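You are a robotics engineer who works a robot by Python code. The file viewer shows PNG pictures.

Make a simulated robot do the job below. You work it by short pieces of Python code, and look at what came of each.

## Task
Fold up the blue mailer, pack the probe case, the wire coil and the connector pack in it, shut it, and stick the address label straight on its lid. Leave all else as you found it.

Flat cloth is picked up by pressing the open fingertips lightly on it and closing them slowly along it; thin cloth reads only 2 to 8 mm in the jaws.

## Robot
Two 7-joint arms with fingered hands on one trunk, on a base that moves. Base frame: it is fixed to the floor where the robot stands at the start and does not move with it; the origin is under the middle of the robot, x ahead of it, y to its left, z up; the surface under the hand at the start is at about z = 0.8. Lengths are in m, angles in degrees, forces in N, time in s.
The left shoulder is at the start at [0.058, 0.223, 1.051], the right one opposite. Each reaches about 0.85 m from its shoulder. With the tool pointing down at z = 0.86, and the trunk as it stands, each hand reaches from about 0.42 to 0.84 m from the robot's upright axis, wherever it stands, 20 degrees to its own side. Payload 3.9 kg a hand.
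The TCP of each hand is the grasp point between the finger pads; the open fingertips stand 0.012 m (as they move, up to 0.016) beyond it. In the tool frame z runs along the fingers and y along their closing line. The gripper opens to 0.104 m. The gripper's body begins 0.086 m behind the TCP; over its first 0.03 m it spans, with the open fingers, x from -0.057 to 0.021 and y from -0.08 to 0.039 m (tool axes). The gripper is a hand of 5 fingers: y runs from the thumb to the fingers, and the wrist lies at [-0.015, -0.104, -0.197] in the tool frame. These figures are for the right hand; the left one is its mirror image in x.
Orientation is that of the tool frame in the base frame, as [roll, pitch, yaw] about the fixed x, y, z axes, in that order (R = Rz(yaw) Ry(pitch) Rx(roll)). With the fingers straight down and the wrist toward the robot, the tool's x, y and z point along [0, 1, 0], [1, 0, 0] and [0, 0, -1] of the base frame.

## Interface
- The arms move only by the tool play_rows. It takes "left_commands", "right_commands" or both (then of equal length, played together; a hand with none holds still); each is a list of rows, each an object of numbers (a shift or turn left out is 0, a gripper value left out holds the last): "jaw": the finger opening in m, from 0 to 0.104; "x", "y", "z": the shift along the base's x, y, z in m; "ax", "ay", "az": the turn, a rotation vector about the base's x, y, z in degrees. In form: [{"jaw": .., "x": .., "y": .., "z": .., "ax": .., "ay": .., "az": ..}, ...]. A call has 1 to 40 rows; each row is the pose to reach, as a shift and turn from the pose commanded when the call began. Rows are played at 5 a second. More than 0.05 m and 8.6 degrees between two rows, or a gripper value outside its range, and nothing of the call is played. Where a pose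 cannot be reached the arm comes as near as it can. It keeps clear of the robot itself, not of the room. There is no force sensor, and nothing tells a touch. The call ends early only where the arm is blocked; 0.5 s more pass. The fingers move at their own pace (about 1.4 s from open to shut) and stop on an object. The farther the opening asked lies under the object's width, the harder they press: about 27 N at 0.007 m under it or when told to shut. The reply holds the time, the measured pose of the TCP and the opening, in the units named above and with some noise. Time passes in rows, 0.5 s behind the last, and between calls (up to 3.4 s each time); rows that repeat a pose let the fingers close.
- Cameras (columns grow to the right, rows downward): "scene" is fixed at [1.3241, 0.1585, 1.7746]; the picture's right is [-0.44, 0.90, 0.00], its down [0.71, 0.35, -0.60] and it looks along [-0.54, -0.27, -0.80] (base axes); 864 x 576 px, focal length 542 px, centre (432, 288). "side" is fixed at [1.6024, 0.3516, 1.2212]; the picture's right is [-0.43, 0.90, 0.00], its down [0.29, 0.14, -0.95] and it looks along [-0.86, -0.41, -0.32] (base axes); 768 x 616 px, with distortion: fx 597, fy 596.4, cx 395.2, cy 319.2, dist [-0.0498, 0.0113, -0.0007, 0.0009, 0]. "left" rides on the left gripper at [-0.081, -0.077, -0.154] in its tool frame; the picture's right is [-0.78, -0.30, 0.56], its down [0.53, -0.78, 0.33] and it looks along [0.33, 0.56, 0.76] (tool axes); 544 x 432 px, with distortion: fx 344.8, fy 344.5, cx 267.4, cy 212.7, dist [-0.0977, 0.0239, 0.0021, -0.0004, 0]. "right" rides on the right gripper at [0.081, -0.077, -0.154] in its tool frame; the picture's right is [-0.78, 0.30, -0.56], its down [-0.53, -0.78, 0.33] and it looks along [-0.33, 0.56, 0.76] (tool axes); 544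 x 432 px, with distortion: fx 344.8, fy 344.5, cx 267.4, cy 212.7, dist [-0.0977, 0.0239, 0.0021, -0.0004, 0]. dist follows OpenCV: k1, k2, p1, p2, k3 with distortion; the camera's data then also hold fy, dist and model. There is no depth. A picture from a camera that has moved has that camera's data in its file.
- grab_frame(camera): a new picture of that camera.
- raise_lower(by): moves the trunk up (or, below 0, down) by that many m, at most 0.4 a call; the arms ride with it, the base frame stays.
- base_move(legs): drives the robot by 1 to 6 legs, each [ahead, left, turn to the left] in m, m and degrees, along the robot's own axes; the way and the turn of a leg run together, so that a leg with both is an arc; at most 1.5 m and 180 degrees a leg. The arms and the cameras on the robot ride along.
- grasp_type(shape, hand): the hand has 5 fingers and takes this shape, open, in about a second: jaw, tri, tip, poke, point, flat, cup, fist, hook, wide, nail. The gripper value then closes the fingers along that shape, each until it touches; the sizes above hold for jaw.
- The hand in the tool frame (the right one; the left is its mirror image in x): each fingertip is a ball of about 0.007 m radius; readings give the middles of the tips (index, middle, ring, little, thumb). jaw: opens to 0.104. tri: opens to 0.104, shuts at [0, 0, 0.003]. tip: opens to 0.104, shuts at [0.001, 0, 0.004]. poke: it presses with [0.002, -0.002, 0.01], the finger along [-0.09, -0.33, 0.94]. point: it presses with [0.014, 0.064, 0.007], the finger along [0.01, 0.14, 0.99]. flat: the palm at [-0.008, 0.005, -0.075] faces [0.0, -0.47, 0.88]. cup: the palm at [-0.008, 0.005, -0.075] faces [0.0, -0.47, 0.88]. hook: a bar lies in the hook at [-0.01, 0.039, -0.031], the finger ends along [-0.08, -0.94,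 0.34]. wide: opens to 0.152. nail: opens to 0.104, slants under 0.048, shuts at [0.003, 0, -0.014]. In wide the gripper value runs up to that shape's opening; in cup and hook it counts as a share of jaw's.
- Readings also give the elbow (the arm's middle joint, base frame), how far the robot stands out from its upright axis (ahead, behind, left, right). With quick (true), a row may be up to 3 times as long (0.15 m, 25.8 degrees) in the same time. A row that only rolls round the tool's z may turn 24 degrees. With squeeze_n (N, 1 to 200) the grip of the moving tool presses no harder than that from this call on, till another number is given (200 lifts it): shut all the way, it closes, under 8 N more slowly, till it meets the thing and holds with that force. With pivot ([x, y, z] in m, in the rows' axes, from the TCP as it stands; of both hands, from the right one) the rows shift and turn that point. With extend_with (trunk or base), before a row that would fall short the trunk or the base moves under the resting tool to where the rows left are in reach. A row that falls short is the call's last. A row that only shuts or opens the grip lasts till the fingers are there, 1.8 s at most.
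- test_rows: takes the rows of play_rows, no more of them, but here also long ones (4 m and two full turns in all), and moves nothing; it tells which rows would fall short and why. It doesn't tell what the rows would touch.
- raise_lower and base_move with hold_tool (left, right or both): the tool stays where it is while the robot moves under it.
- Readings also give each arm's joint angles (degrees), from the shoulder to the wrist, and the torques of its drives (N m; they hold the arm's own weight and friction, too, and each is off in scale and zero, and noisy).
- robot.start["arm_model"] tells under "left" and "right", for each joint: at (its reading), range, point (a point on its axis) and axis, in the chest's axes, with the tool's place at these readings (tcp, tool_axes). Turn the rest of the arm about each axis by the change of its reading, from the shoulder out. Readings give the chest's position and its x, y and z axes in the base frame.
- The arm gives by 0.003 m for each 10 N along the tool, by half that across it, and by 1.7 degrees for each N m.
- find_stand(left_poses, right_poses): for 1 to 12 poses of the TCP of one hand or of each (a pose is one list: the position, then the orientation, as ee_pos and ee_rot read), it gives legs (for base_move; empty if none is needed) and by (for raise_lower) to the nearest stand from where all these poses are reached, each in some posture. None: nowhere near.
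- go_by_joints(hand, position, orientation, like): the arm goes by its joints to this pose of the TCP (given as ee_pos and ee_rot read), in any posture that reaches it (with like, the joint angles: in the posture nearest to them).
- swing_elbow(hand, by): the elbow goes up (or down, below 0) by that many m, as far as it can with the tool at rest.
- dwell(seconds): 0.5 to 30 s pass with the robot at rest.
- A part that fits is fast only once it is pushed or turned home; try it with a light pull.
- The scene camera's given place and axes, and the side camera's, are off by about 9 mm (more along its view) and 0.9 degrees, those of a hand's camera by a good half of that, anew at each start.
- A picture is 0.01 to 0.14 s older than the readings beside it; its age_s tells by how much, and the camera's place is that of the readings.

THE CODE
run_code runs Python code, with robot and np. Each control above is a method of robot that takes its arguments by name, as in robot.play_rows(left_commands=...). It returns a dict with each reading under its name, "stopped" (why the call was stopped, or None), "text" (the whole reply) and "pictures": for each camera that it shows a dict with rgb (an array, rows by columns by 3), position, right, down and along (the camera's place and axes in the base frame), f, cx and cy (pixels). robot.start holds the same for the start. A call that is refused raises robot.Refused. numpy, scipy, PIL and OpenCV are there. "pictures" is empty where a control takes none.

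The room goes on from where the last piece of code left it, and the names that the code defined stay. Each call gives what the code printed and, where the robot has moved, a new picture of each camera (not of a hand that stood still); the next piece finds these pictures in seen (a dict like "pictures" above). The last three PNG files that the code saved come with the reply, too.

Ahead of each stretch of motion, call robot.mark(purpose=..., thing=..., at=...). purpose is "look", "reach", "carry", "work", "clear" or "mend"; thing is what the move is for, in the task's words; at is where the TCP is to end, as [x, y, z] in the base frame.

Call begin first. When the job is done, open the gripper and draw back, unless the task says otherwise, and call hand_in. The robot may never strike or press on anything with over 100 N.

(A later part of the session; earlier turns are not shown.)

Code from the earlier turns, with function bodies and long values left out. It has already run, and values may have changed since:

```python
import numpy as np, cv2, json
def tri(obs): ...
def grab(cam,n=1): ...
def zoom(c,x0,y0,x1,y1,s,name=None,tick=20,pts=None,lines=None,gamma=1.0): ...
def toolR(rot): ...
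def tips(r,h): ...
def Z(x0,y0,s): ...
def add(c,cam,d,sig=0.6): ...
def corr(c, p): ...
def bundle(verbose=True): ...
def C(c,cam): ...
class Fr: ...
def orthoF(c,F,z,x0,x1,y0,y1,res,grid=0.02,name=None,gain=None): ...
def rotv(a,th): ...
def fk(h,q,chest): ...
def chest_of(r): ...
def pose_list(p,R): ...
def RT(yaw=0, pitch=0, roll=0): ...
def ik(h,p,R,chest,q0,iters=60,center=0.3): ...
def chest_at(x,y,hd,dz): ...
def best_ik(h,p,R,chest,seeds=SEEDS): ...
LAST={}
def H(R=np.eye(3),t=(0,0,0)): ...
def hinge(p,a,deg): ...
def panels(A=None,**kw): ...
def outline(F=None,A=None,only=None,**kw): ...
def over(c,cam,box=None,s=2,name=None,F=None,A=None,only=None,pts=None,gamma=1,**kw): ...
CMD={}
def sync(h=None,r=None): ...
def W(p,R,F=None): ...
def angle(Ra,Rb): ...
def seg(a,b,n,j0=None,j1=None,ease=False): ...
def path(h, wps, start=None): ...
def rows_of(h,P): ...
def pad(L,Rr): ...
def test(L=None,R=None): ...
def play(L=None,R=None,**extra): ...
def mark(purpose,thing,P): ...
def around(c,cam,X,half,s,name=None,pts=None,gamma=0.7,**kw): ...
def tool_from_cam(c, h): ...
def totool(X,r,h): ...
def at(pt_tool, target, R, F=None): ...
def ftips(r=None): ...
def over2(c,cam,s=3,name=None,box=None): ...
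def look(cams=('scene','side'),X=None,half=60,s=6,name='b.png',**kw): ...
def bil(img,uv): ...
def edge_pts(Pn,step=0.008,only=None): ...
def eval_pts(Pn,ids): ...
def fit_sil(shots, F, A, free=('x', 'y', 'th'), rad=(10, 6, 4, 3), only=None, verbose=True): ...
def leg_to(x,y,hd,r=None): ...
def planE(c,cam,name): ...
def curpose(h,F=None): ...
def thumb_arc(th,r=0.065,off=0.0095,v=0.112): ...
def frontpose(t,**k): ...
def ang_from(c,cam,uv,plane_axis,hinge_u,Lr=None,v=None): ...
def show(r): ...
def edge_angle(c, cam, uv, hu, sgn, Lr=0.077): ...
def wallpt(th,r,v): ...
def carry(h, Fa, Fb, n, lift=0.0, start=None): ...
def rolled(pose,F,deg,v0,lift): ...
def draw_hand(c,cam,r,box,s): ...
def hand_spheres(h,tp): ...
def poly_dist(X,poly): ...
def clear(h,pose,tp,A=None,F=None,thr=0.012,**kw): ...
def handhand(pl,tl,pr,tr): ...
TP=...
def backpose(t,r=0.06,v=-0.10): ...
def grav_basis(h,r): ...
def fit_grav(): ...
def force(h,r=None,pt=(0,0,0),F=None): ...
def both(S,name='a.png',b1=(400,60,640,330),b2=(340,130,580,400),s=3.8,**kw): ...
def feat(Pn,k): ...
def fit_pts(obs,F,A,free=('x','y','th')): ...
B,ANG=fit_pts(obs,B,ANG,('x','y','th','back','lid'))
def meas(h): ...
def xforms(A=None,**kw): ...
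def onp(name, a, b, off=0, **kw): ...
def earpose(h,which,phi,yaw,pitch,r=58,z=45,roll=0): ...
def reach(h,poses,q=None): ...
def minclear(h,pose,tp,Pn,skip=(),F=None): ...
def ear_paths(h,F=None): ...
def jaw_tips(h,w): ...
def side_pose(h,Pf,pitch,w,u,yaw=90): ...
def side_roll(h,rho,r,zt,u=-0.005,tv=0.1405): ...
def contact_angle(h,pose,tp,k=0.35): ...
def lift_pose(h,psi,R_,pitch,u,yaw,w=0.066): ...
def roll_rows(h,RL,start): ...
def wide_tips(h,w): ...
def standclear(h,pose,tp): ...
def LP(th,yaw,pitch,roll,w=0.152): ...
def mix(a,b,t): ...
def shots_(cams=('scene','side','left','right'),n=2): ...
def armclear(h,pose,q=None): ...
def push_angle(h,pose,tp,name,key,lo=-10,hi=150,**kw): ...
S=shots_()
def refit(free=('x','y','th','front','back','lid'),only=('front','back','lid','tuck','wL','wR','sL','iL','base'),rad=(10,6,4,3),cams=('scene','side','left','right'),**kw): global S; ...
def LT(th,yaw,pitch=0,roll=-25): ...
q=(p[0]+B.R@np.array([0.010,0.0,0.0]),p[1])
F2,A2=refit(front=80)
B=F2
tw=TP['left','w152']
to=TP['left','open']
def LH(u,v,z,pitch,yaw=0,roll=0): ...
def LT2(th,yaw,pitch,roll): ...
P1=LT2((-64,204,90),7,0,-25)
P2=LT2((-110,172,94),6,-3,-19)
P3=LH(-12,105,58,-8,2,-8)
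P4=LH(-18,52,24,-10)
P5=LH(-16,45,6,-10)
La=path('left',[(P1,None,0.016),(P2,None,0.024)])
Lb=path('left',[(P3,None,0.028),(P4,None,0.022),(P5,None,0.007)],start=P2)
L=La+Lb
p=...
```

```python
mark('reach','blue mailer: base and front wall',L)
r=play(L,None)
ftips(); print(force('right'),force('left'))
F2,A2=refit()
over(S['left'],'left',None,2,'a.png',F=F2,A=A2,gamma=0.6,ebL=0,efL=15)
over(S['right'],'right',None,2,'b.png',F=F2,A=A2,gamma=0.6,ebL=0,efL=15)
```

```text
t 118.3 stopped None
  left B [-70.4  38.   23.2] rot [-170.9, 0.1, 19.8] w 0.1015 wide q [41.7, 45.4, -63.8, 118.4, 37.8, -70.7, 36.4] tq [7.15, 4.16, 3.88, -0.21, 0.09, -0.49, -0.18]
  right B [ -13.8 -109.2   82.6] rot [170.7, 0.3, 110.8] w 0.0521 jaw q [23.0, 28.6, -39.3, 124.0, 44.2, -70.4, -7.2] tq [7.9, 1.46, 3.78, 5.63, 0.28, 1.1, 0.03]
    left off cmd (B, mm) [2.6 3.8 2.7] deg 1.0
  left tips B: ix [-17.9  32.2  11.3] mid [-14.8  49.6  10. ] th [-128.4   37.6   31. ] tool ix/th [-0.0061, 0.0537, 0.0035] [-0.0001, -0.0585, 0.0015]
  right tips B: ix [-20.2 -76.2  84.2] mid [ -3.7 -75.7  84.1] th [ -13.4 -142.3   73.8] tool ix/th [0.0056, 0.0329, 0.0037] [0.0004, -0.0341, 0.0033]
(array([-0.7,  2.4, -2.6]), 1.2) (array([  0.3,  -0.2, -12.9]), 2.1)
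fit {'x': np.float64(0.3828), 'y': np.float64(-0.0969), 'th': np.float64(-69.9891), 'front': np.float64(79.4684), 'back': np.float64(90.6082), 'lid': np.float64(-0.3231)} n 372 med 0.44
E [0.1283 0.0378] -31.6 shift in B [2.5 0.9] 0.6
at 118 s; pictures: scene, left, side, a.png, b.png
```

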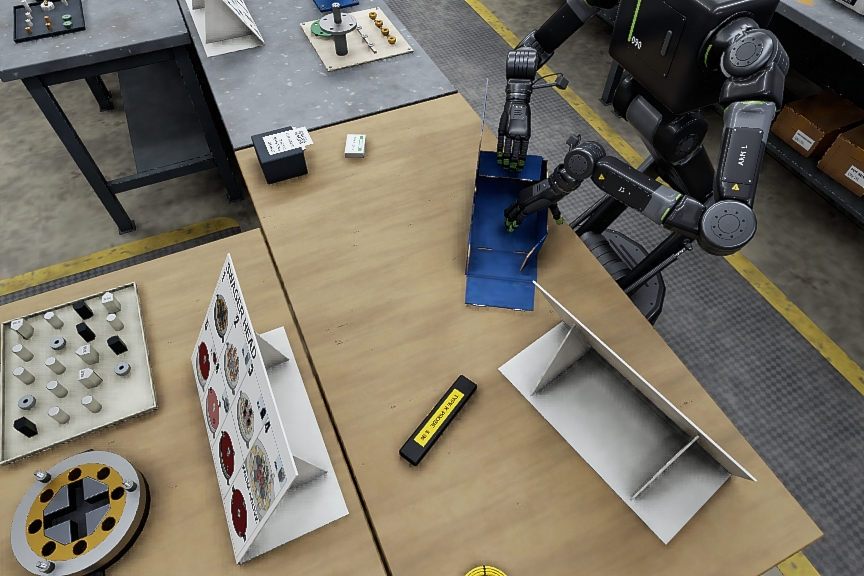

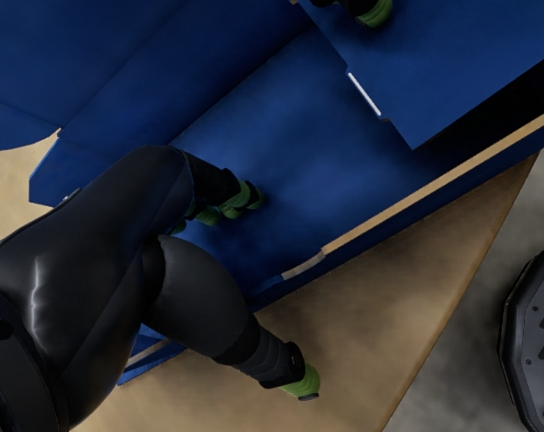

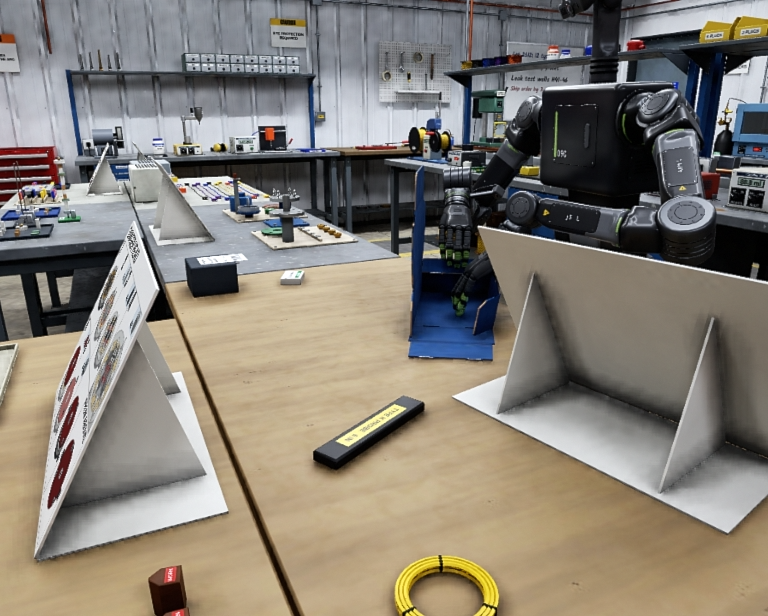

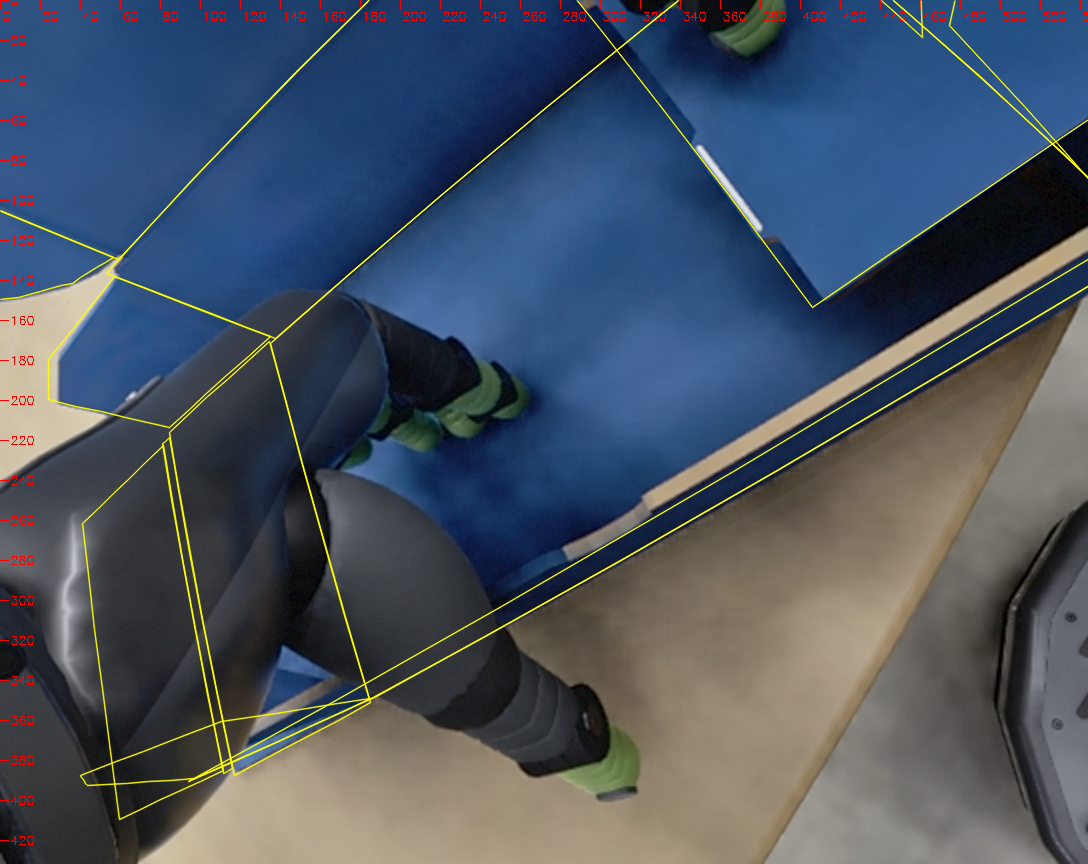

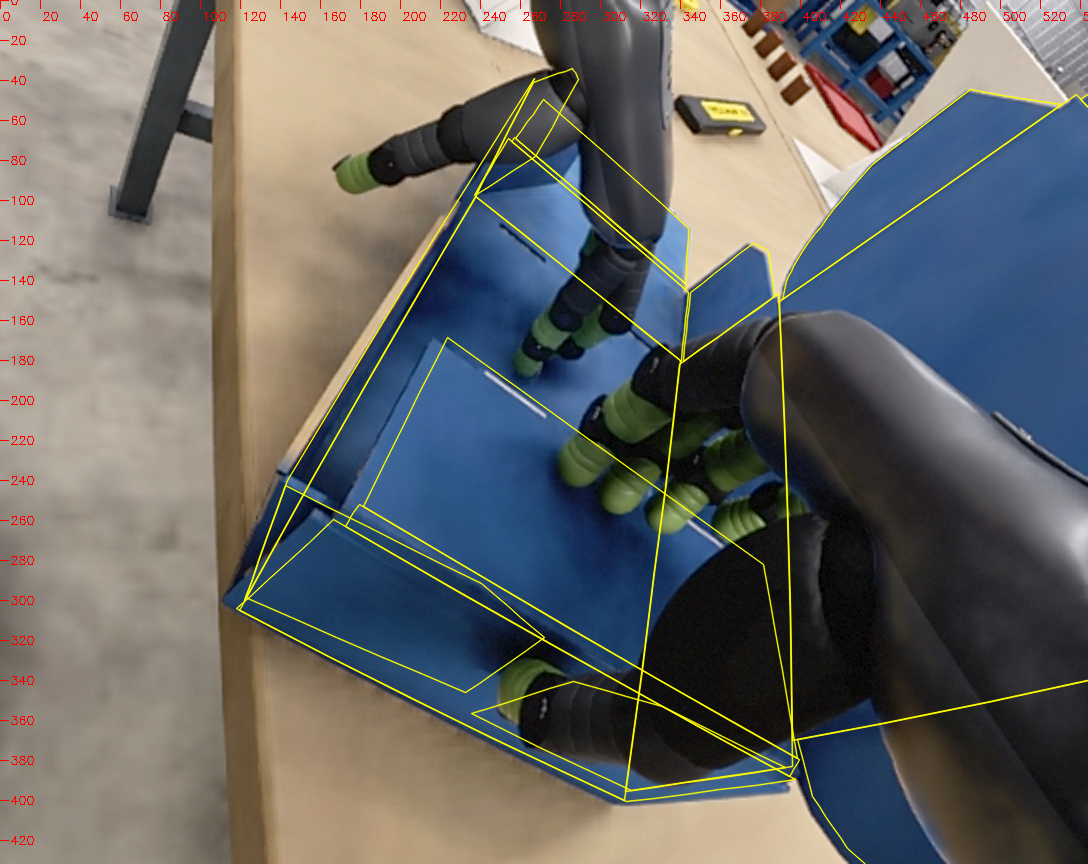

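```python
p=CMD['left']; q=(p[0]+B.R@np.array([0.005,0.0,0.0]),p[1])
L=[(q[0],q[1],0.07)]*4
mark('work','blue mailer: push the front wall upright',L)
r=play(L,None,squeeze_n=9)
ftips(); print(LAST['left_fingertips']); print(force('right'),force('left'))
F2,A2=refit(front=86,efL=45,only=('front','back','lid','tuck','wL','wR','sL','iL','base','sR','ebL'))
over(S['left'],'left',None,2,'a.png',F=F2,A=A2,gamma=0.6)
over(S['right'],'right',None,2,'b.png',F=F2,A=A2,gamma=0.6)
```

```text
t 119.7 stopped None
  left B [-66.2  38.6  21.9] rot [-170.4, 0.2, 19.7] w 0.0807 wide q [42.0, 44.7, -63.9, 117.5, 38.2, -70.9, 36.0] tq [8.74, 3.57, 5.06, 1.89, 0.12, -0.16, -0.27]
  right B [ -14.8 -109.1   82.2] rot [170.8, 0.3, 110.9] w 0.0519 jaw q [23.1, 28.5, -39.3, 124.0, 44.2, -70.6, -7.1] tq [7.38, 2.44, 4.03, 6.25, 0.23, 1.19, 0.04]
    left off cmd (B, mm) [1.7 4.4 1.4] deg 0.5
  left tips B: ix [-31.   32.5  11.9] mid [-23.9  49.4  11.6] th [-112.7   37.9   24.9] tool ix/th [-0.0062, 0.0364, 0.004] [-0.0005, -0.0463, 0.0048]
  right tips B: ix [-21.3 -76.2  83.8] mid [ -4.8 -75.7  83.7] th [ -14.3 -142.3   73.5] tool ix/th [0.0056, 0.0329, 0.0037] [0.0004, -0.0341, 0.0033]
[[-0.0062, 0.0364, 0.004], [0.0107, 0.0435, 0.0031], [0.0265, 0.0401, 0.0], [0.0421, 0.0409, -0.0116], [-0.0005, -0.0463, 0.0048]]
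(array([-0.5,  1.6, -1.3]), 1.5) (array([-1.2, -0.6, -6.5]), 1.4)
fit {'x': np.float64(0.379), 'y': np.float64(-0.0958), 'th': np.float64(-70.5644), 'front': np.float64(91.1983), 'back': np.float64(89.5669), 'lid': np.float64(1.2088)} n 453 med 0.69
E [0.1246 0.0363] -32.2 shift in B [ 0.1 -2.3] 0.0
at 120 s; pictures: scene, left, side, a.png, b.png
```

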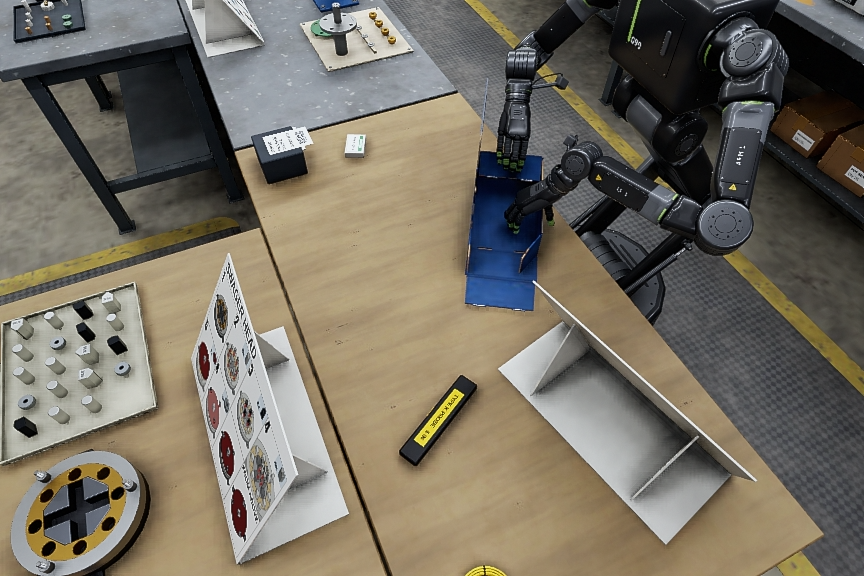

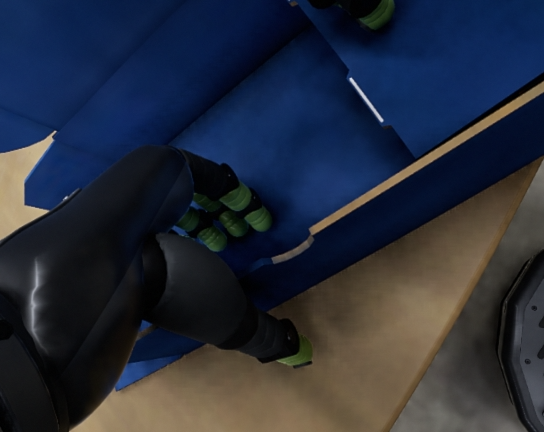

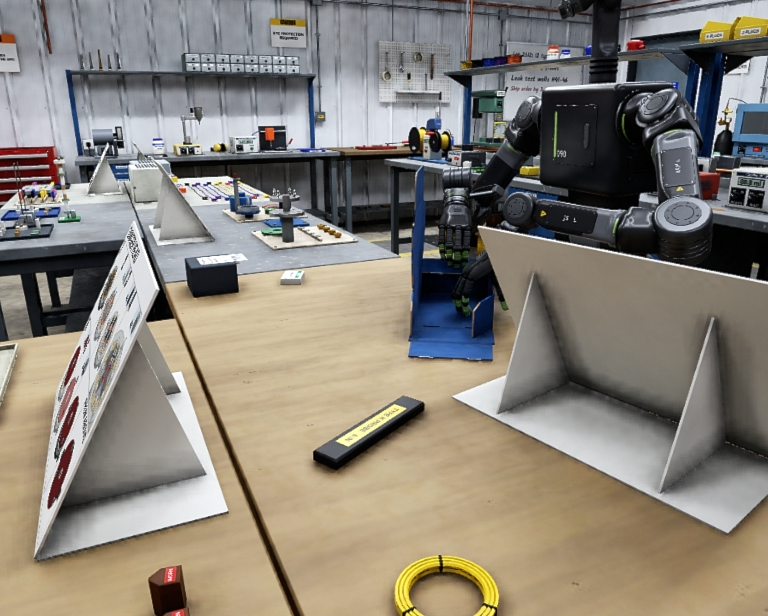

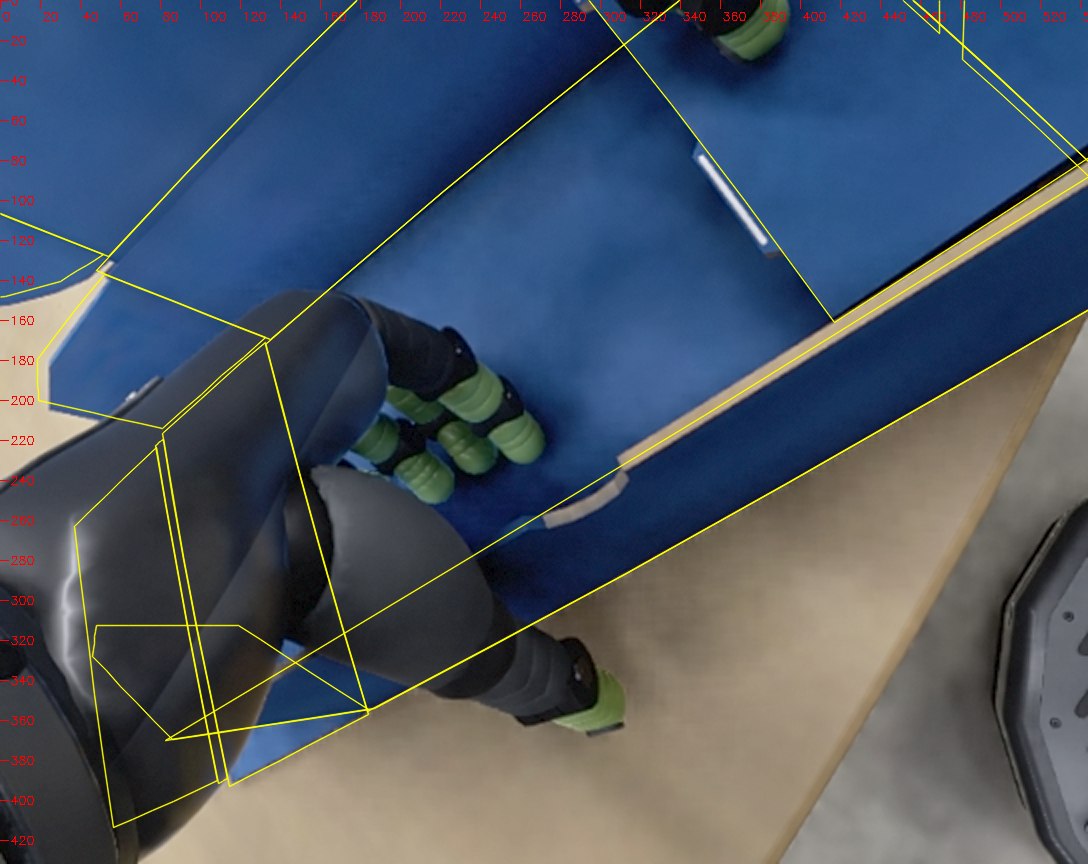

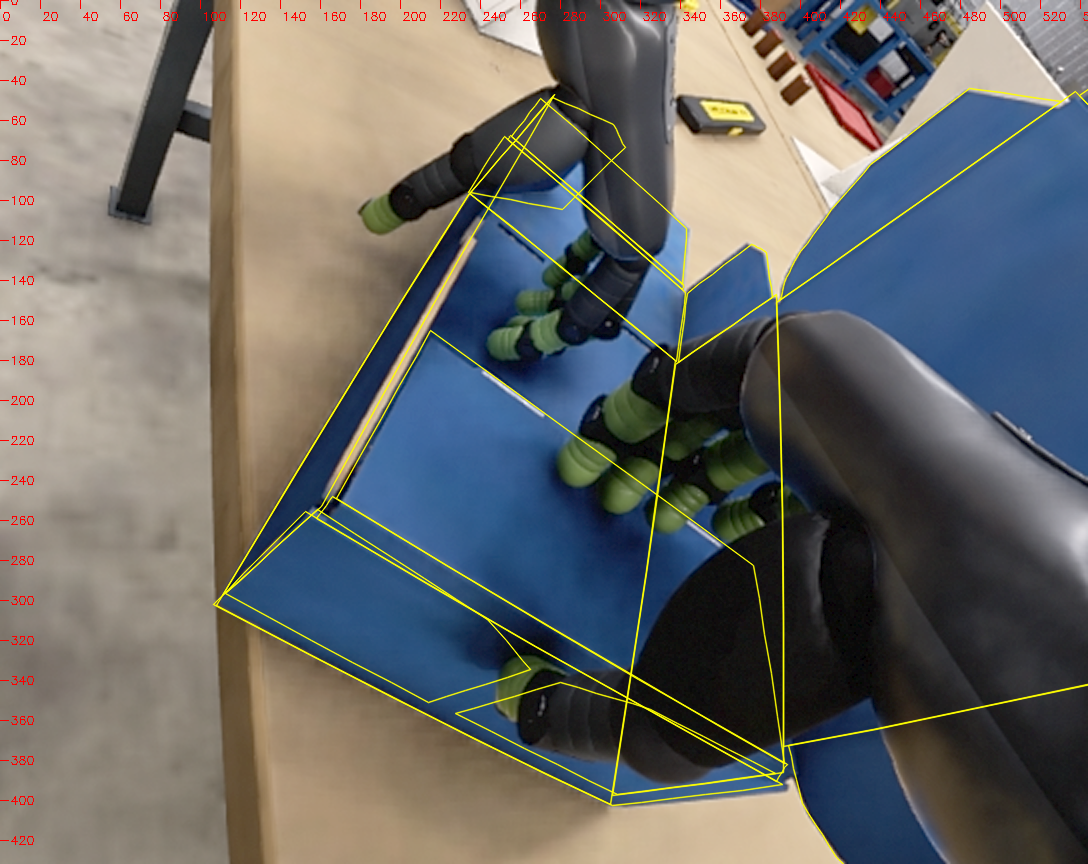

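```python
B=F2; ANG.update(front=91,back=89.6,lid=1,efL=45,rR=99)
print(np.round(B.l(tips(LAST,'right'))*1000,1), np.round(B.l(CMD['right'][0])*1000,1))
RL=[(110,52,0.068),(122,51,0.061),(134,50,0.054)]
for x in RL+[(146,49,0.047),(158,48,0.041),(170,47,0.037),(180,46,0.035)]:
    p,w,pt=side_roll('right',*x,u=-0.004); print(x,round(w,4),round(pt,1),np.round(B.l(p[0])*1000,1),clear('right',p,jaw_tips('right',w),rR=x[0],thr=0.006))
```

```text
[[ -21.4  -73.9   83.8]
 [  -4.9  -73.3   83.7]
 [  11.5  -72.4   88.5]
 [  27.4  -72.5   99.8]
 [ -14.5 -139.9   73.5]] [ -13.3 -107.3   82. ]
(110, 52, 0.068) 0.0506 4.4 [ -15.2 -107.2   74.1] efR:thT:3 sR:thT:-0 rimR:th:2 iR:ixT:-0
(122, 51, 0.061) 0.0468 1.4 [ -15.2 -108.8   65.3] efR:thT:3 sR:thT:-0 rimR:th:3 iR:ixT:-0
(134, 50, 0.054) 0.0412 -0.9 [ -15.2 -111.4   57.1] efR:thT:3 sR:thT:-0 rimR:th:4 iR:ixT:-0
(146, 49, 0.047) 0.0341 -2.1 [ -15.1 -114.9   49.7] efR:thT:3 sR:thT:-0 rimR:th:4 iR:ixT:-0
(158, 48, 0.041) 0.0258 -2.8 [ -15.1 -119.    43.7] efR:thT:3 sR:thT:-1 rimR:th:6 iR:ixT:0
(170, 47, 0.037) 0.0166 -3.9 [ -15.1 -123.5   39.7] efR:thT:3 sR:thT:-1 iR:ixT:0
(180, 46, 0.035) 0.0086 -4.8 [ -15.  -127.4   37.8] efR:thT:3 ebR:ringT:4 sR:thT:-1 iR:ixT:0
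at 120 s; pictures: none, as the robot has not moved
```

```python
roll_rows.w=0.052
Rr=[]; st=CMD['right']
for x in RL:
    p,w,_=side_roll('right',*x,u=-0.004); q=path('right',[(p,None,0.006,6)],start=st); st=p
    if x[0]>115: q[0]=(q[0][0],q[0][1],round(w,4))
    Rr+=q
p=CMD['left']; L=[(p[0]+[0,0,-0.002],p[1],None)]
mark('work','blue mailer: roll the right side wall over the ears',Rr)
r=play(L,Rr,squeeze_n=9)
ftips(); print(LAST['right_fingertips']); print(force('right'),force('left'))
```

```text
t 121.6 stopped None
  left B [-68.1  38.3  20.7] rot [-170.2, 0.4, 19.6] w 0.0632 wide q [41.9, 44.5, -64.0, 117.4, 38.4, -70.9, 36.0] tq [8.85, 4.22, 5.27, 0.81, -0.45, 0.21, -0.19]
  right B [ -16.7 -112.4   58.5] rot [-178.9, 0.2, 109.2] w 0.0378 jaw q [27.3, 25.5, -44.3, 120.1, 40.2, -79.6, -2.5] tq [7.84, 0.85, 3.64, 4.5, -0.13, 1.04, 0.02]
    left off cmd (B, mm) [-0.1  1.8  2.2] deg 0.5
    right off cmd (B, mm) [-1.5 -0.9  1.4] deg 0.4
  left tips B: ix [-30.9  32.9  10.2] mid [-29.9  49.3  11.2] th [-110.    38.2   24.5] tool ix/th [-0.0055, 0.0384, 0.0041] [0.0, -0.0419, 0.0034]
  right tips B: ix [-22.2 -88.4  54.9] mid [ -5.7 -86.3  54.6] th [ -17.2 -136.1   57.2] tool ix/th [0.0056, 0.024, 0.0031] [0.0004, -0.0237, 0.0018]
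[[0.0056, 0.024, 0.0031], [-0.0109, 0.0262, 0.0034], [-0.0273, 0.0227, 0.0001], [-0.0429, 0.025, -0.0117], [0.0004, -0.0237, 0.0018]]
(array([ 0.5,  3.7, -6.3]), 1.4) (array([ 2.9,  0.1, -9.9]), 0.9)
at 122 s; pictures: scene, right, left, side
```

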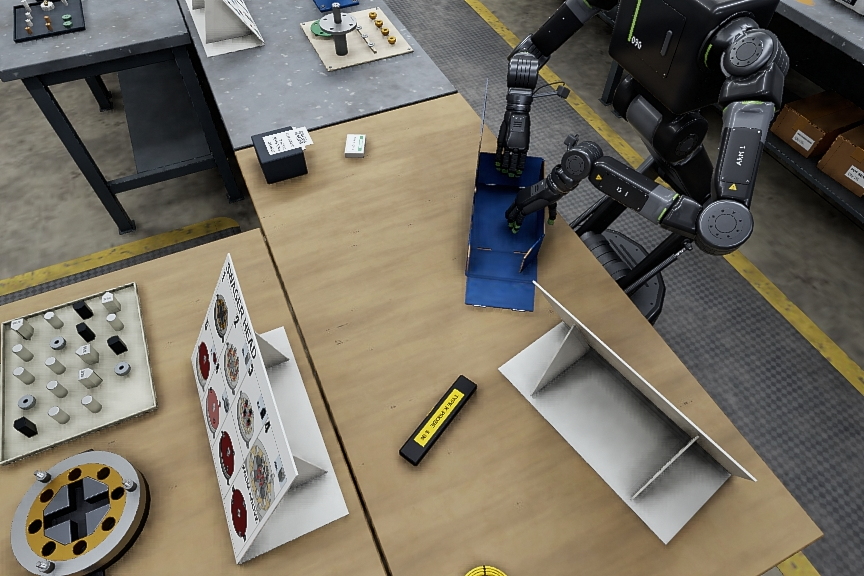

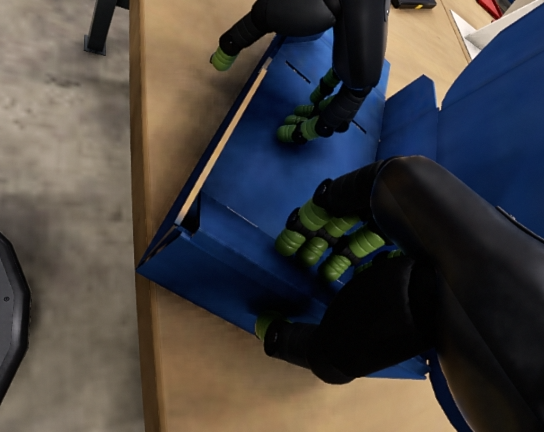

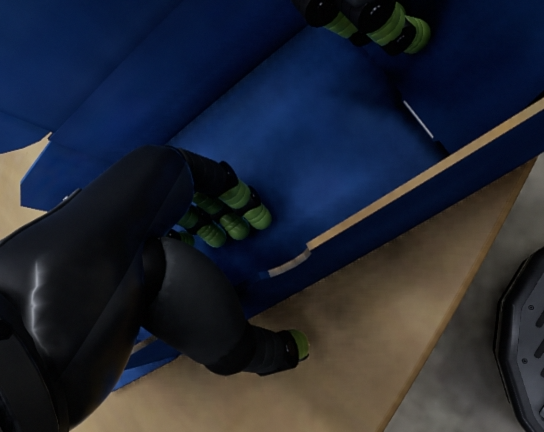

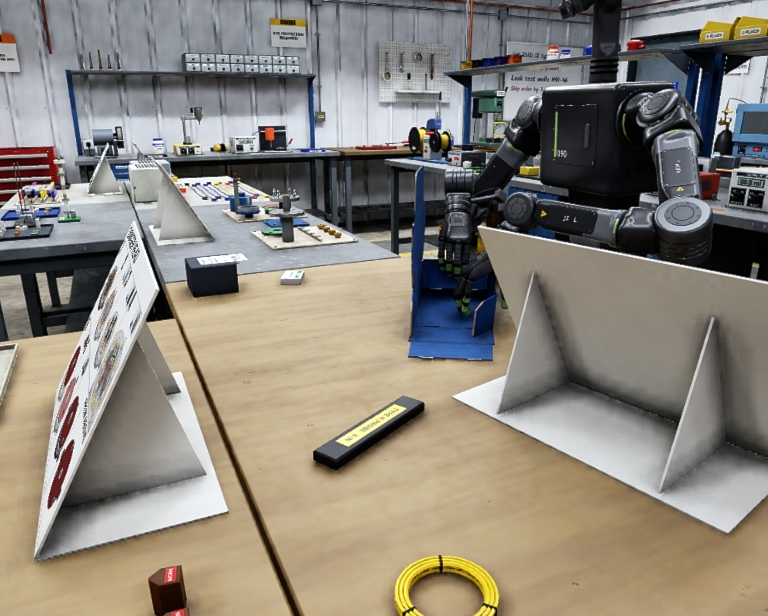

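```python
ANG.update(rR=135)
F2,A2=refit(only=('front','back','lid','tuck','wL','wR','sL','iL','base','sR','ebL'),rad=(6,4,3))
zoom(S['right'],120,160,340,340,5,'a.png',gamma=0.55)
over(S['right'],'right',(120,160,460,400),3.3,'b.png',F=F2,A=A2,gamma=0.55)
look(X=B.w([0,-0.11,0.04]),half=55,s=7,name='c.png')
```

```text
fit {'x': np.float64(0.3834), 'y': np.float64(-0.0968), 'th': np.float64(-69.9358), 'front': np.float64(-51.2375), 'back': np.float64(90.4342), 'lid': np.float64(0.4936)} n 418 med 0.54
E [0.1287 0.0382] -31.6 shift in B [2.4 3.8] 0.6
at 122 s; pictures: a.png, b.png, c.png
```

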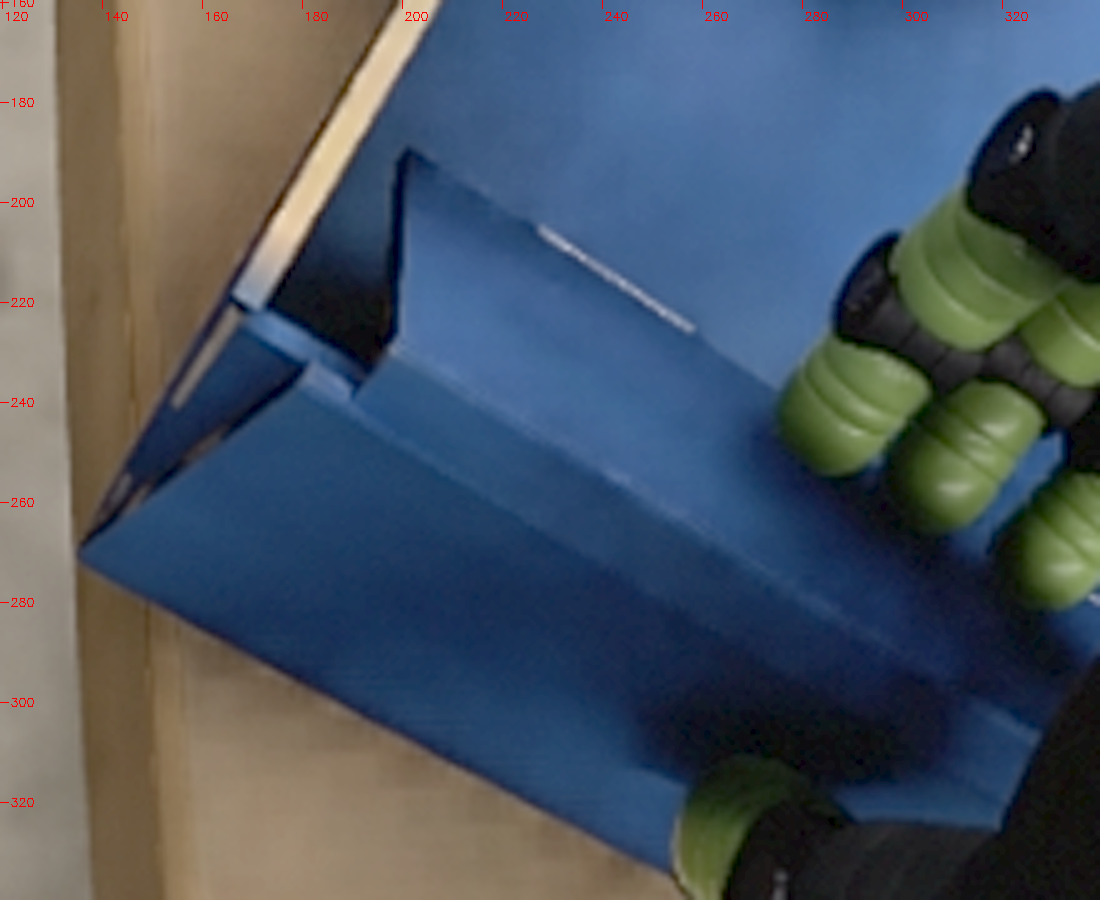

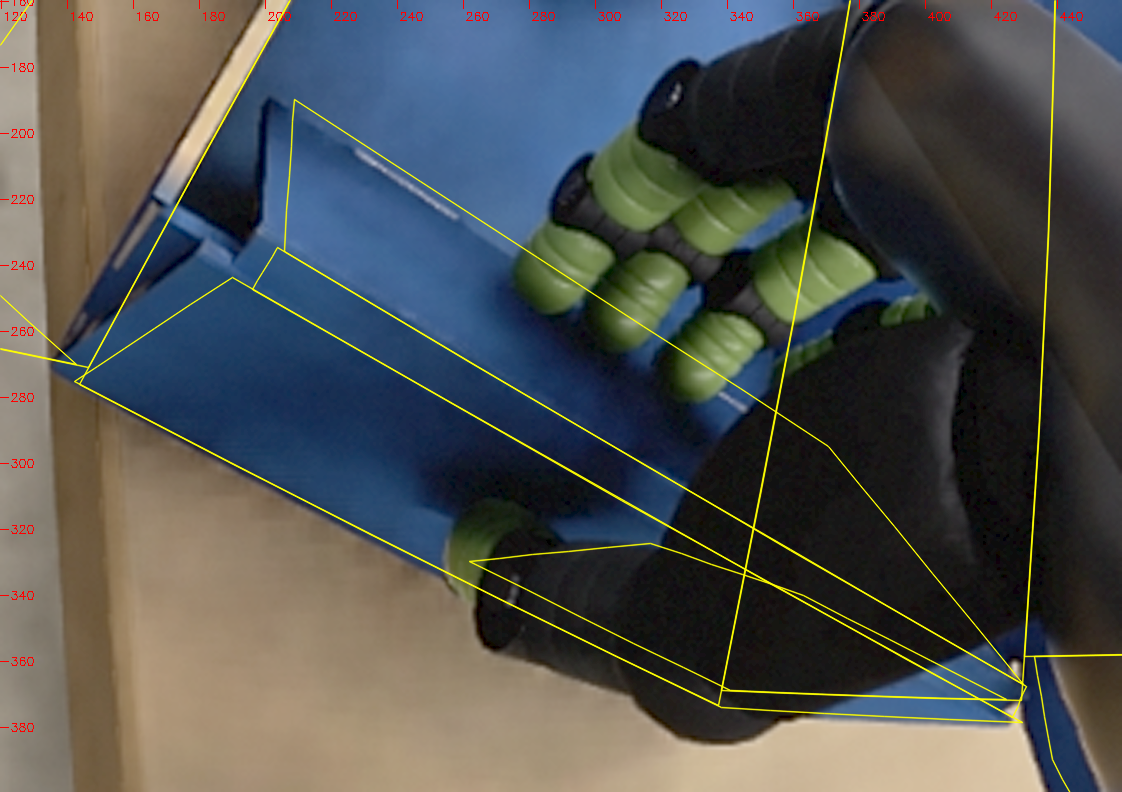

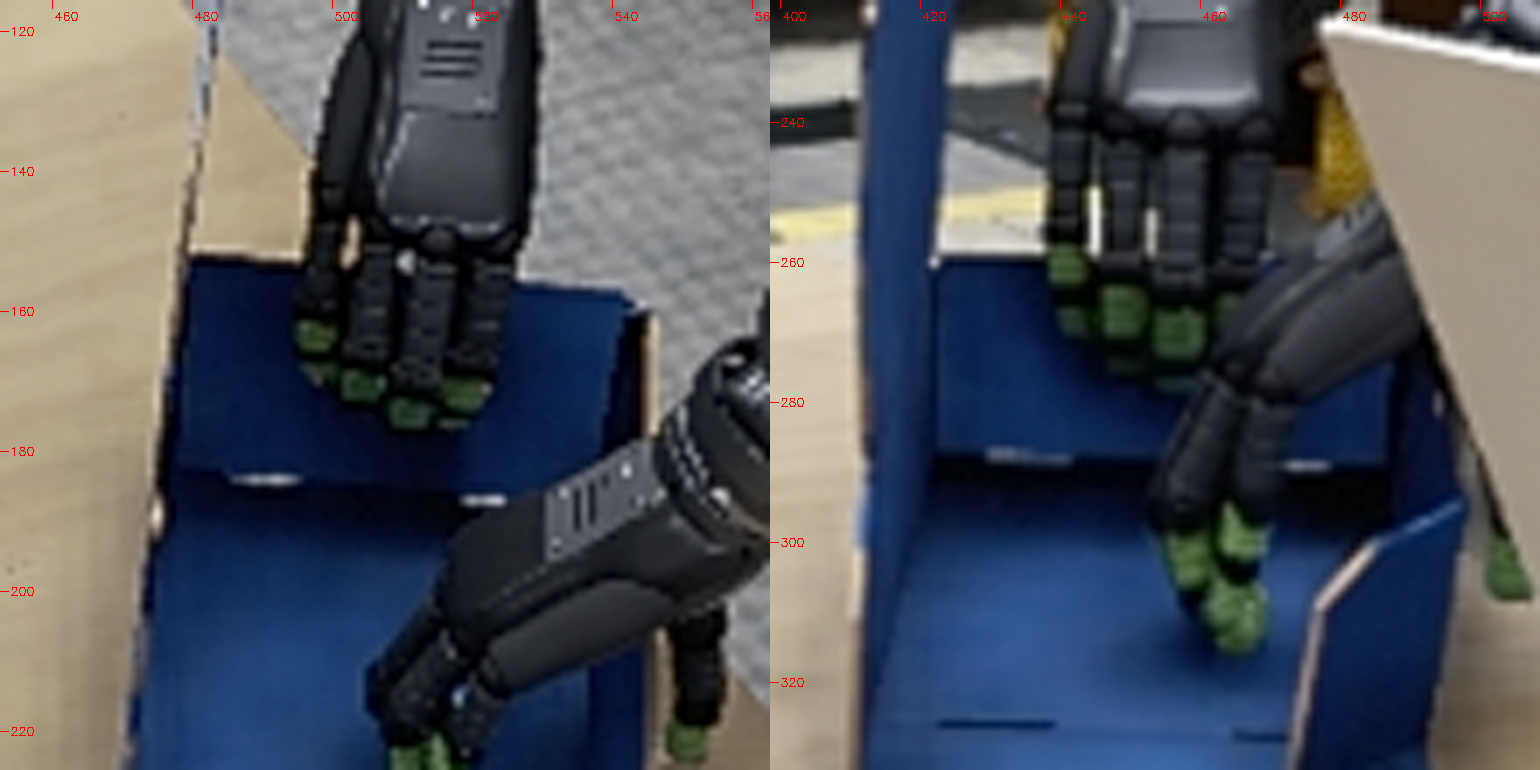

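```python
o=B.w([0,0.0032,0]); B=Fr(o[0],o[1],B.th+0.3); ANG.update(front=86)
Rr=[]; st=CMD['right']
for x in [(146,49,0.047),(158,48,0.041),(168,47,0.037)]:
    p,w,_=side_roll('right',*x,u=-0.004); q=path('right',[(p,None,0.006,6)],start=st); st=p
    q[0]=(q[0][0],q[0][1],round(w,4)); Rr+=q
mark('work','blue mailer: roll the right side wall down to the floor slots',Rr)
r=play(None,Rr)
ftips(); print(LAST['right_fingertips']); print(force('right'),force('left'))
look(X=B.w([0,-0.11,0.04]),half=55,s=7,name='c.png')
```

```text
t 123.3 stopped None
  left B [-66.9  35.3  21.6] rot [-170.6, 0.4, 19.7] w 0.0701 wide q [41.9, 44.6, -63.9, 117.5, 38.1, -70.6, 36.1] tq [8.01, 4.15, 4.27, 0.21, -0.36, -0.39, -0.23]
  right B [ -13.8 -121.9   41.7] rot [-177.6, 0.0, 109.6] w 0.0264 jaw q [26.2, 26.3, -44.8, 118.6, 40.3, -78.4, -3.9] tq [6.88, 1.94, 3.31, 4.46, -0.1, 0.97, 0.02]
    right off cmd (B, mm) [1.3 0.9 1.7] deg 0.2
  left tips B: ix [-23.4  29.4  11. ] mid [-25.6  45.5  10.3] th [-109.8   35.    25.8] tool ix/th [-0.0058, 0.0447, 0.0034] [-0.0004, -0.043, 0.0029]
  right tips B: ix [ -19.5 -104.8   38.1] mid [  -2.8 -104.1   37.5] th [ -13.9 -137.9   40.9] tool ix/th [0.0057, 0.0173, 0.0029] [0.0001, -0.0159, 0.0015]
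[[0.0057, 0.0173, 0.0029], [-0.0109, 0.018, 0.0034], [-0.0271, 0.0156, 0.0001], [-0.043, 0.0185, -0.0121], [0.0001, -0.0159, 0.0015]]
(array([ 0.3,  3.7, -7.6]), 1.3) (array([  1.2,   0.8, -11.8]), 1.8)
at 123 s; pictures: scene, right, left, side, c.png
```

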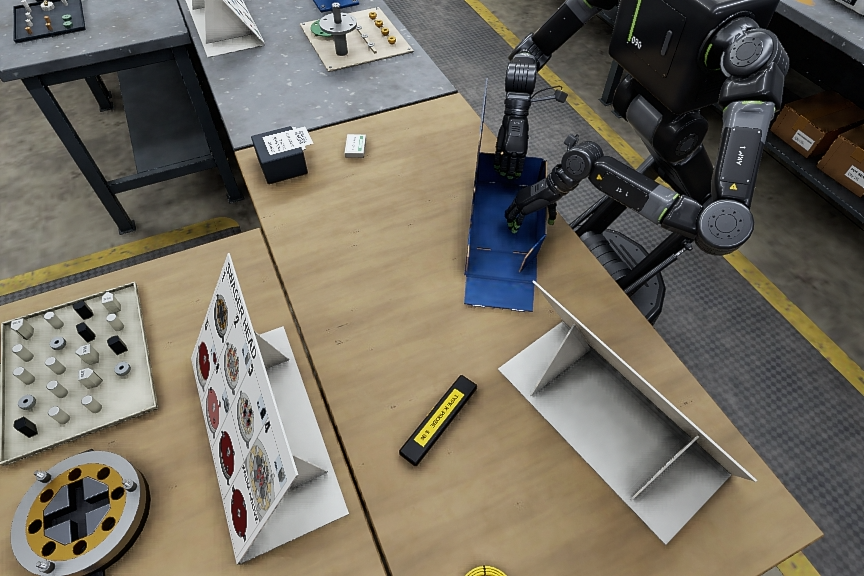

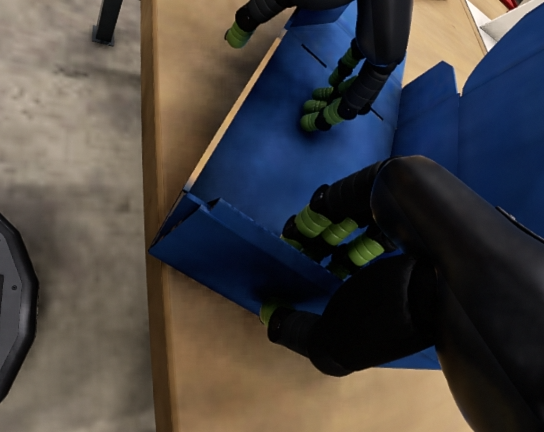

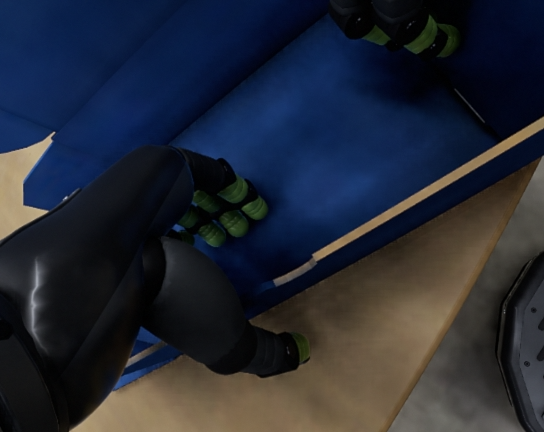

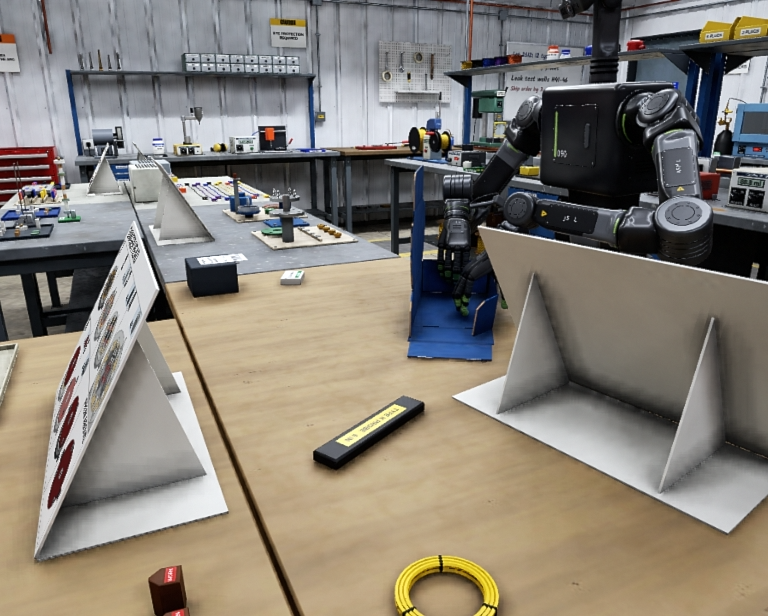

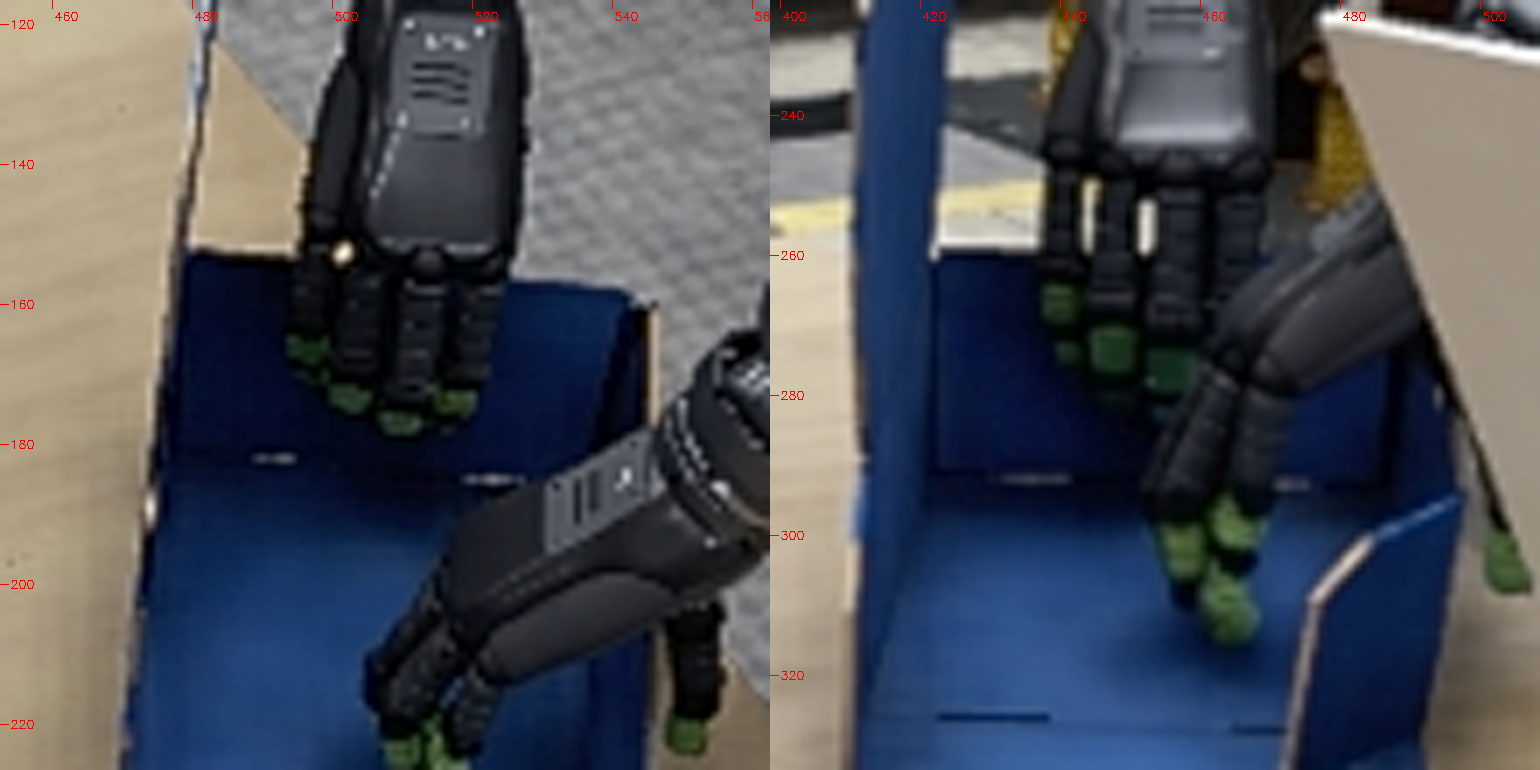

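```python
p,w,_=side_roll('right',180,47,0.034,u=-0.004,tv=0.1395)
Rr=path('right',[(p,None,0.003,6)]); Rr[1]=(Rr[1][0],Rr[1][1],0.002); Rr+=[Rr[-1]]*3
q=CMD['left']; L=[(q[0]+B.R@np.array([0.003,0,0]),q[1],0.058)]
mark('work','blue mailer: press the right side wall home in its slots',Rr)
r=play(L,Rr,squeeze_n=15)
ftips(); print(LAST['right_fingertips']); print(force('right'),force('left'))
look(X=B.w([0,-0.11,0.04]),half=55,s=7,name='c.png')
S=shots_(('left','right')); zoom(S['left'],344,0,544,200,5,'a.png',gamma=0.45)
```

```text
t 124.6 stopped None
  left B [-64.4  36.5  21.8] rot [-170.9, 0.4, 19.9] w 0.0634 wide q [41.9, 44.4, -63.8, 116.9, 37.9, -70.3, 36.1] tq [7.84, 4.56, 4.59, -0.39, -0.47, -0.07, -0.3]
  right B [ -14.6 -125.3   40.5] rot [-175.4, 0.0, 109.5] w 0.0183 jaw q [27.2, 26.0, -45.5, 118.1, 40.1, -80.5, -3.2] tq [7.38, 1.11, 3.07, 3.94, -0.05, 0.69, 0.04]
    left off cmd (B, mm) [0.5 2.8 3.3] deg 1.1
    right off cmd (B, mm) [0.5 1.7 3.7] deg 0.4
  left tips B: ix [-23.7  29.2  11.5] mid [-27.3  46.7  12. ] th [-102.4   36.3   25.3] tool ix/th [-0.0073, 0.0418, 0.0038] [-0.0001, -0.0381, 0.0026]
  right tips B: ix [ -20.8 -112.1   36.9] mid [  -3.8 -111.7   36.4] th [ -15.  -137.4   40.4] tool ix/th [0.0063, 0.0134, 0.0025] [0.0004, -0.0121, 0.0011]
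[[0.0063, 0.0134, 0.0025], [-0.0107, 0.0139, 0.003], [-0.0286, 0.0143, 0.0], [-0.0434, 0.0132, -0.0118], [0.0004, -0.0121, 0.0011]]
(array([-0. ,  2.7, -8.2]), 1.4) (array([  3.3,   0.9, -13.4]), 0.9)
at 125 s; pictures: scene, right, left, side, c.png, a.png
```

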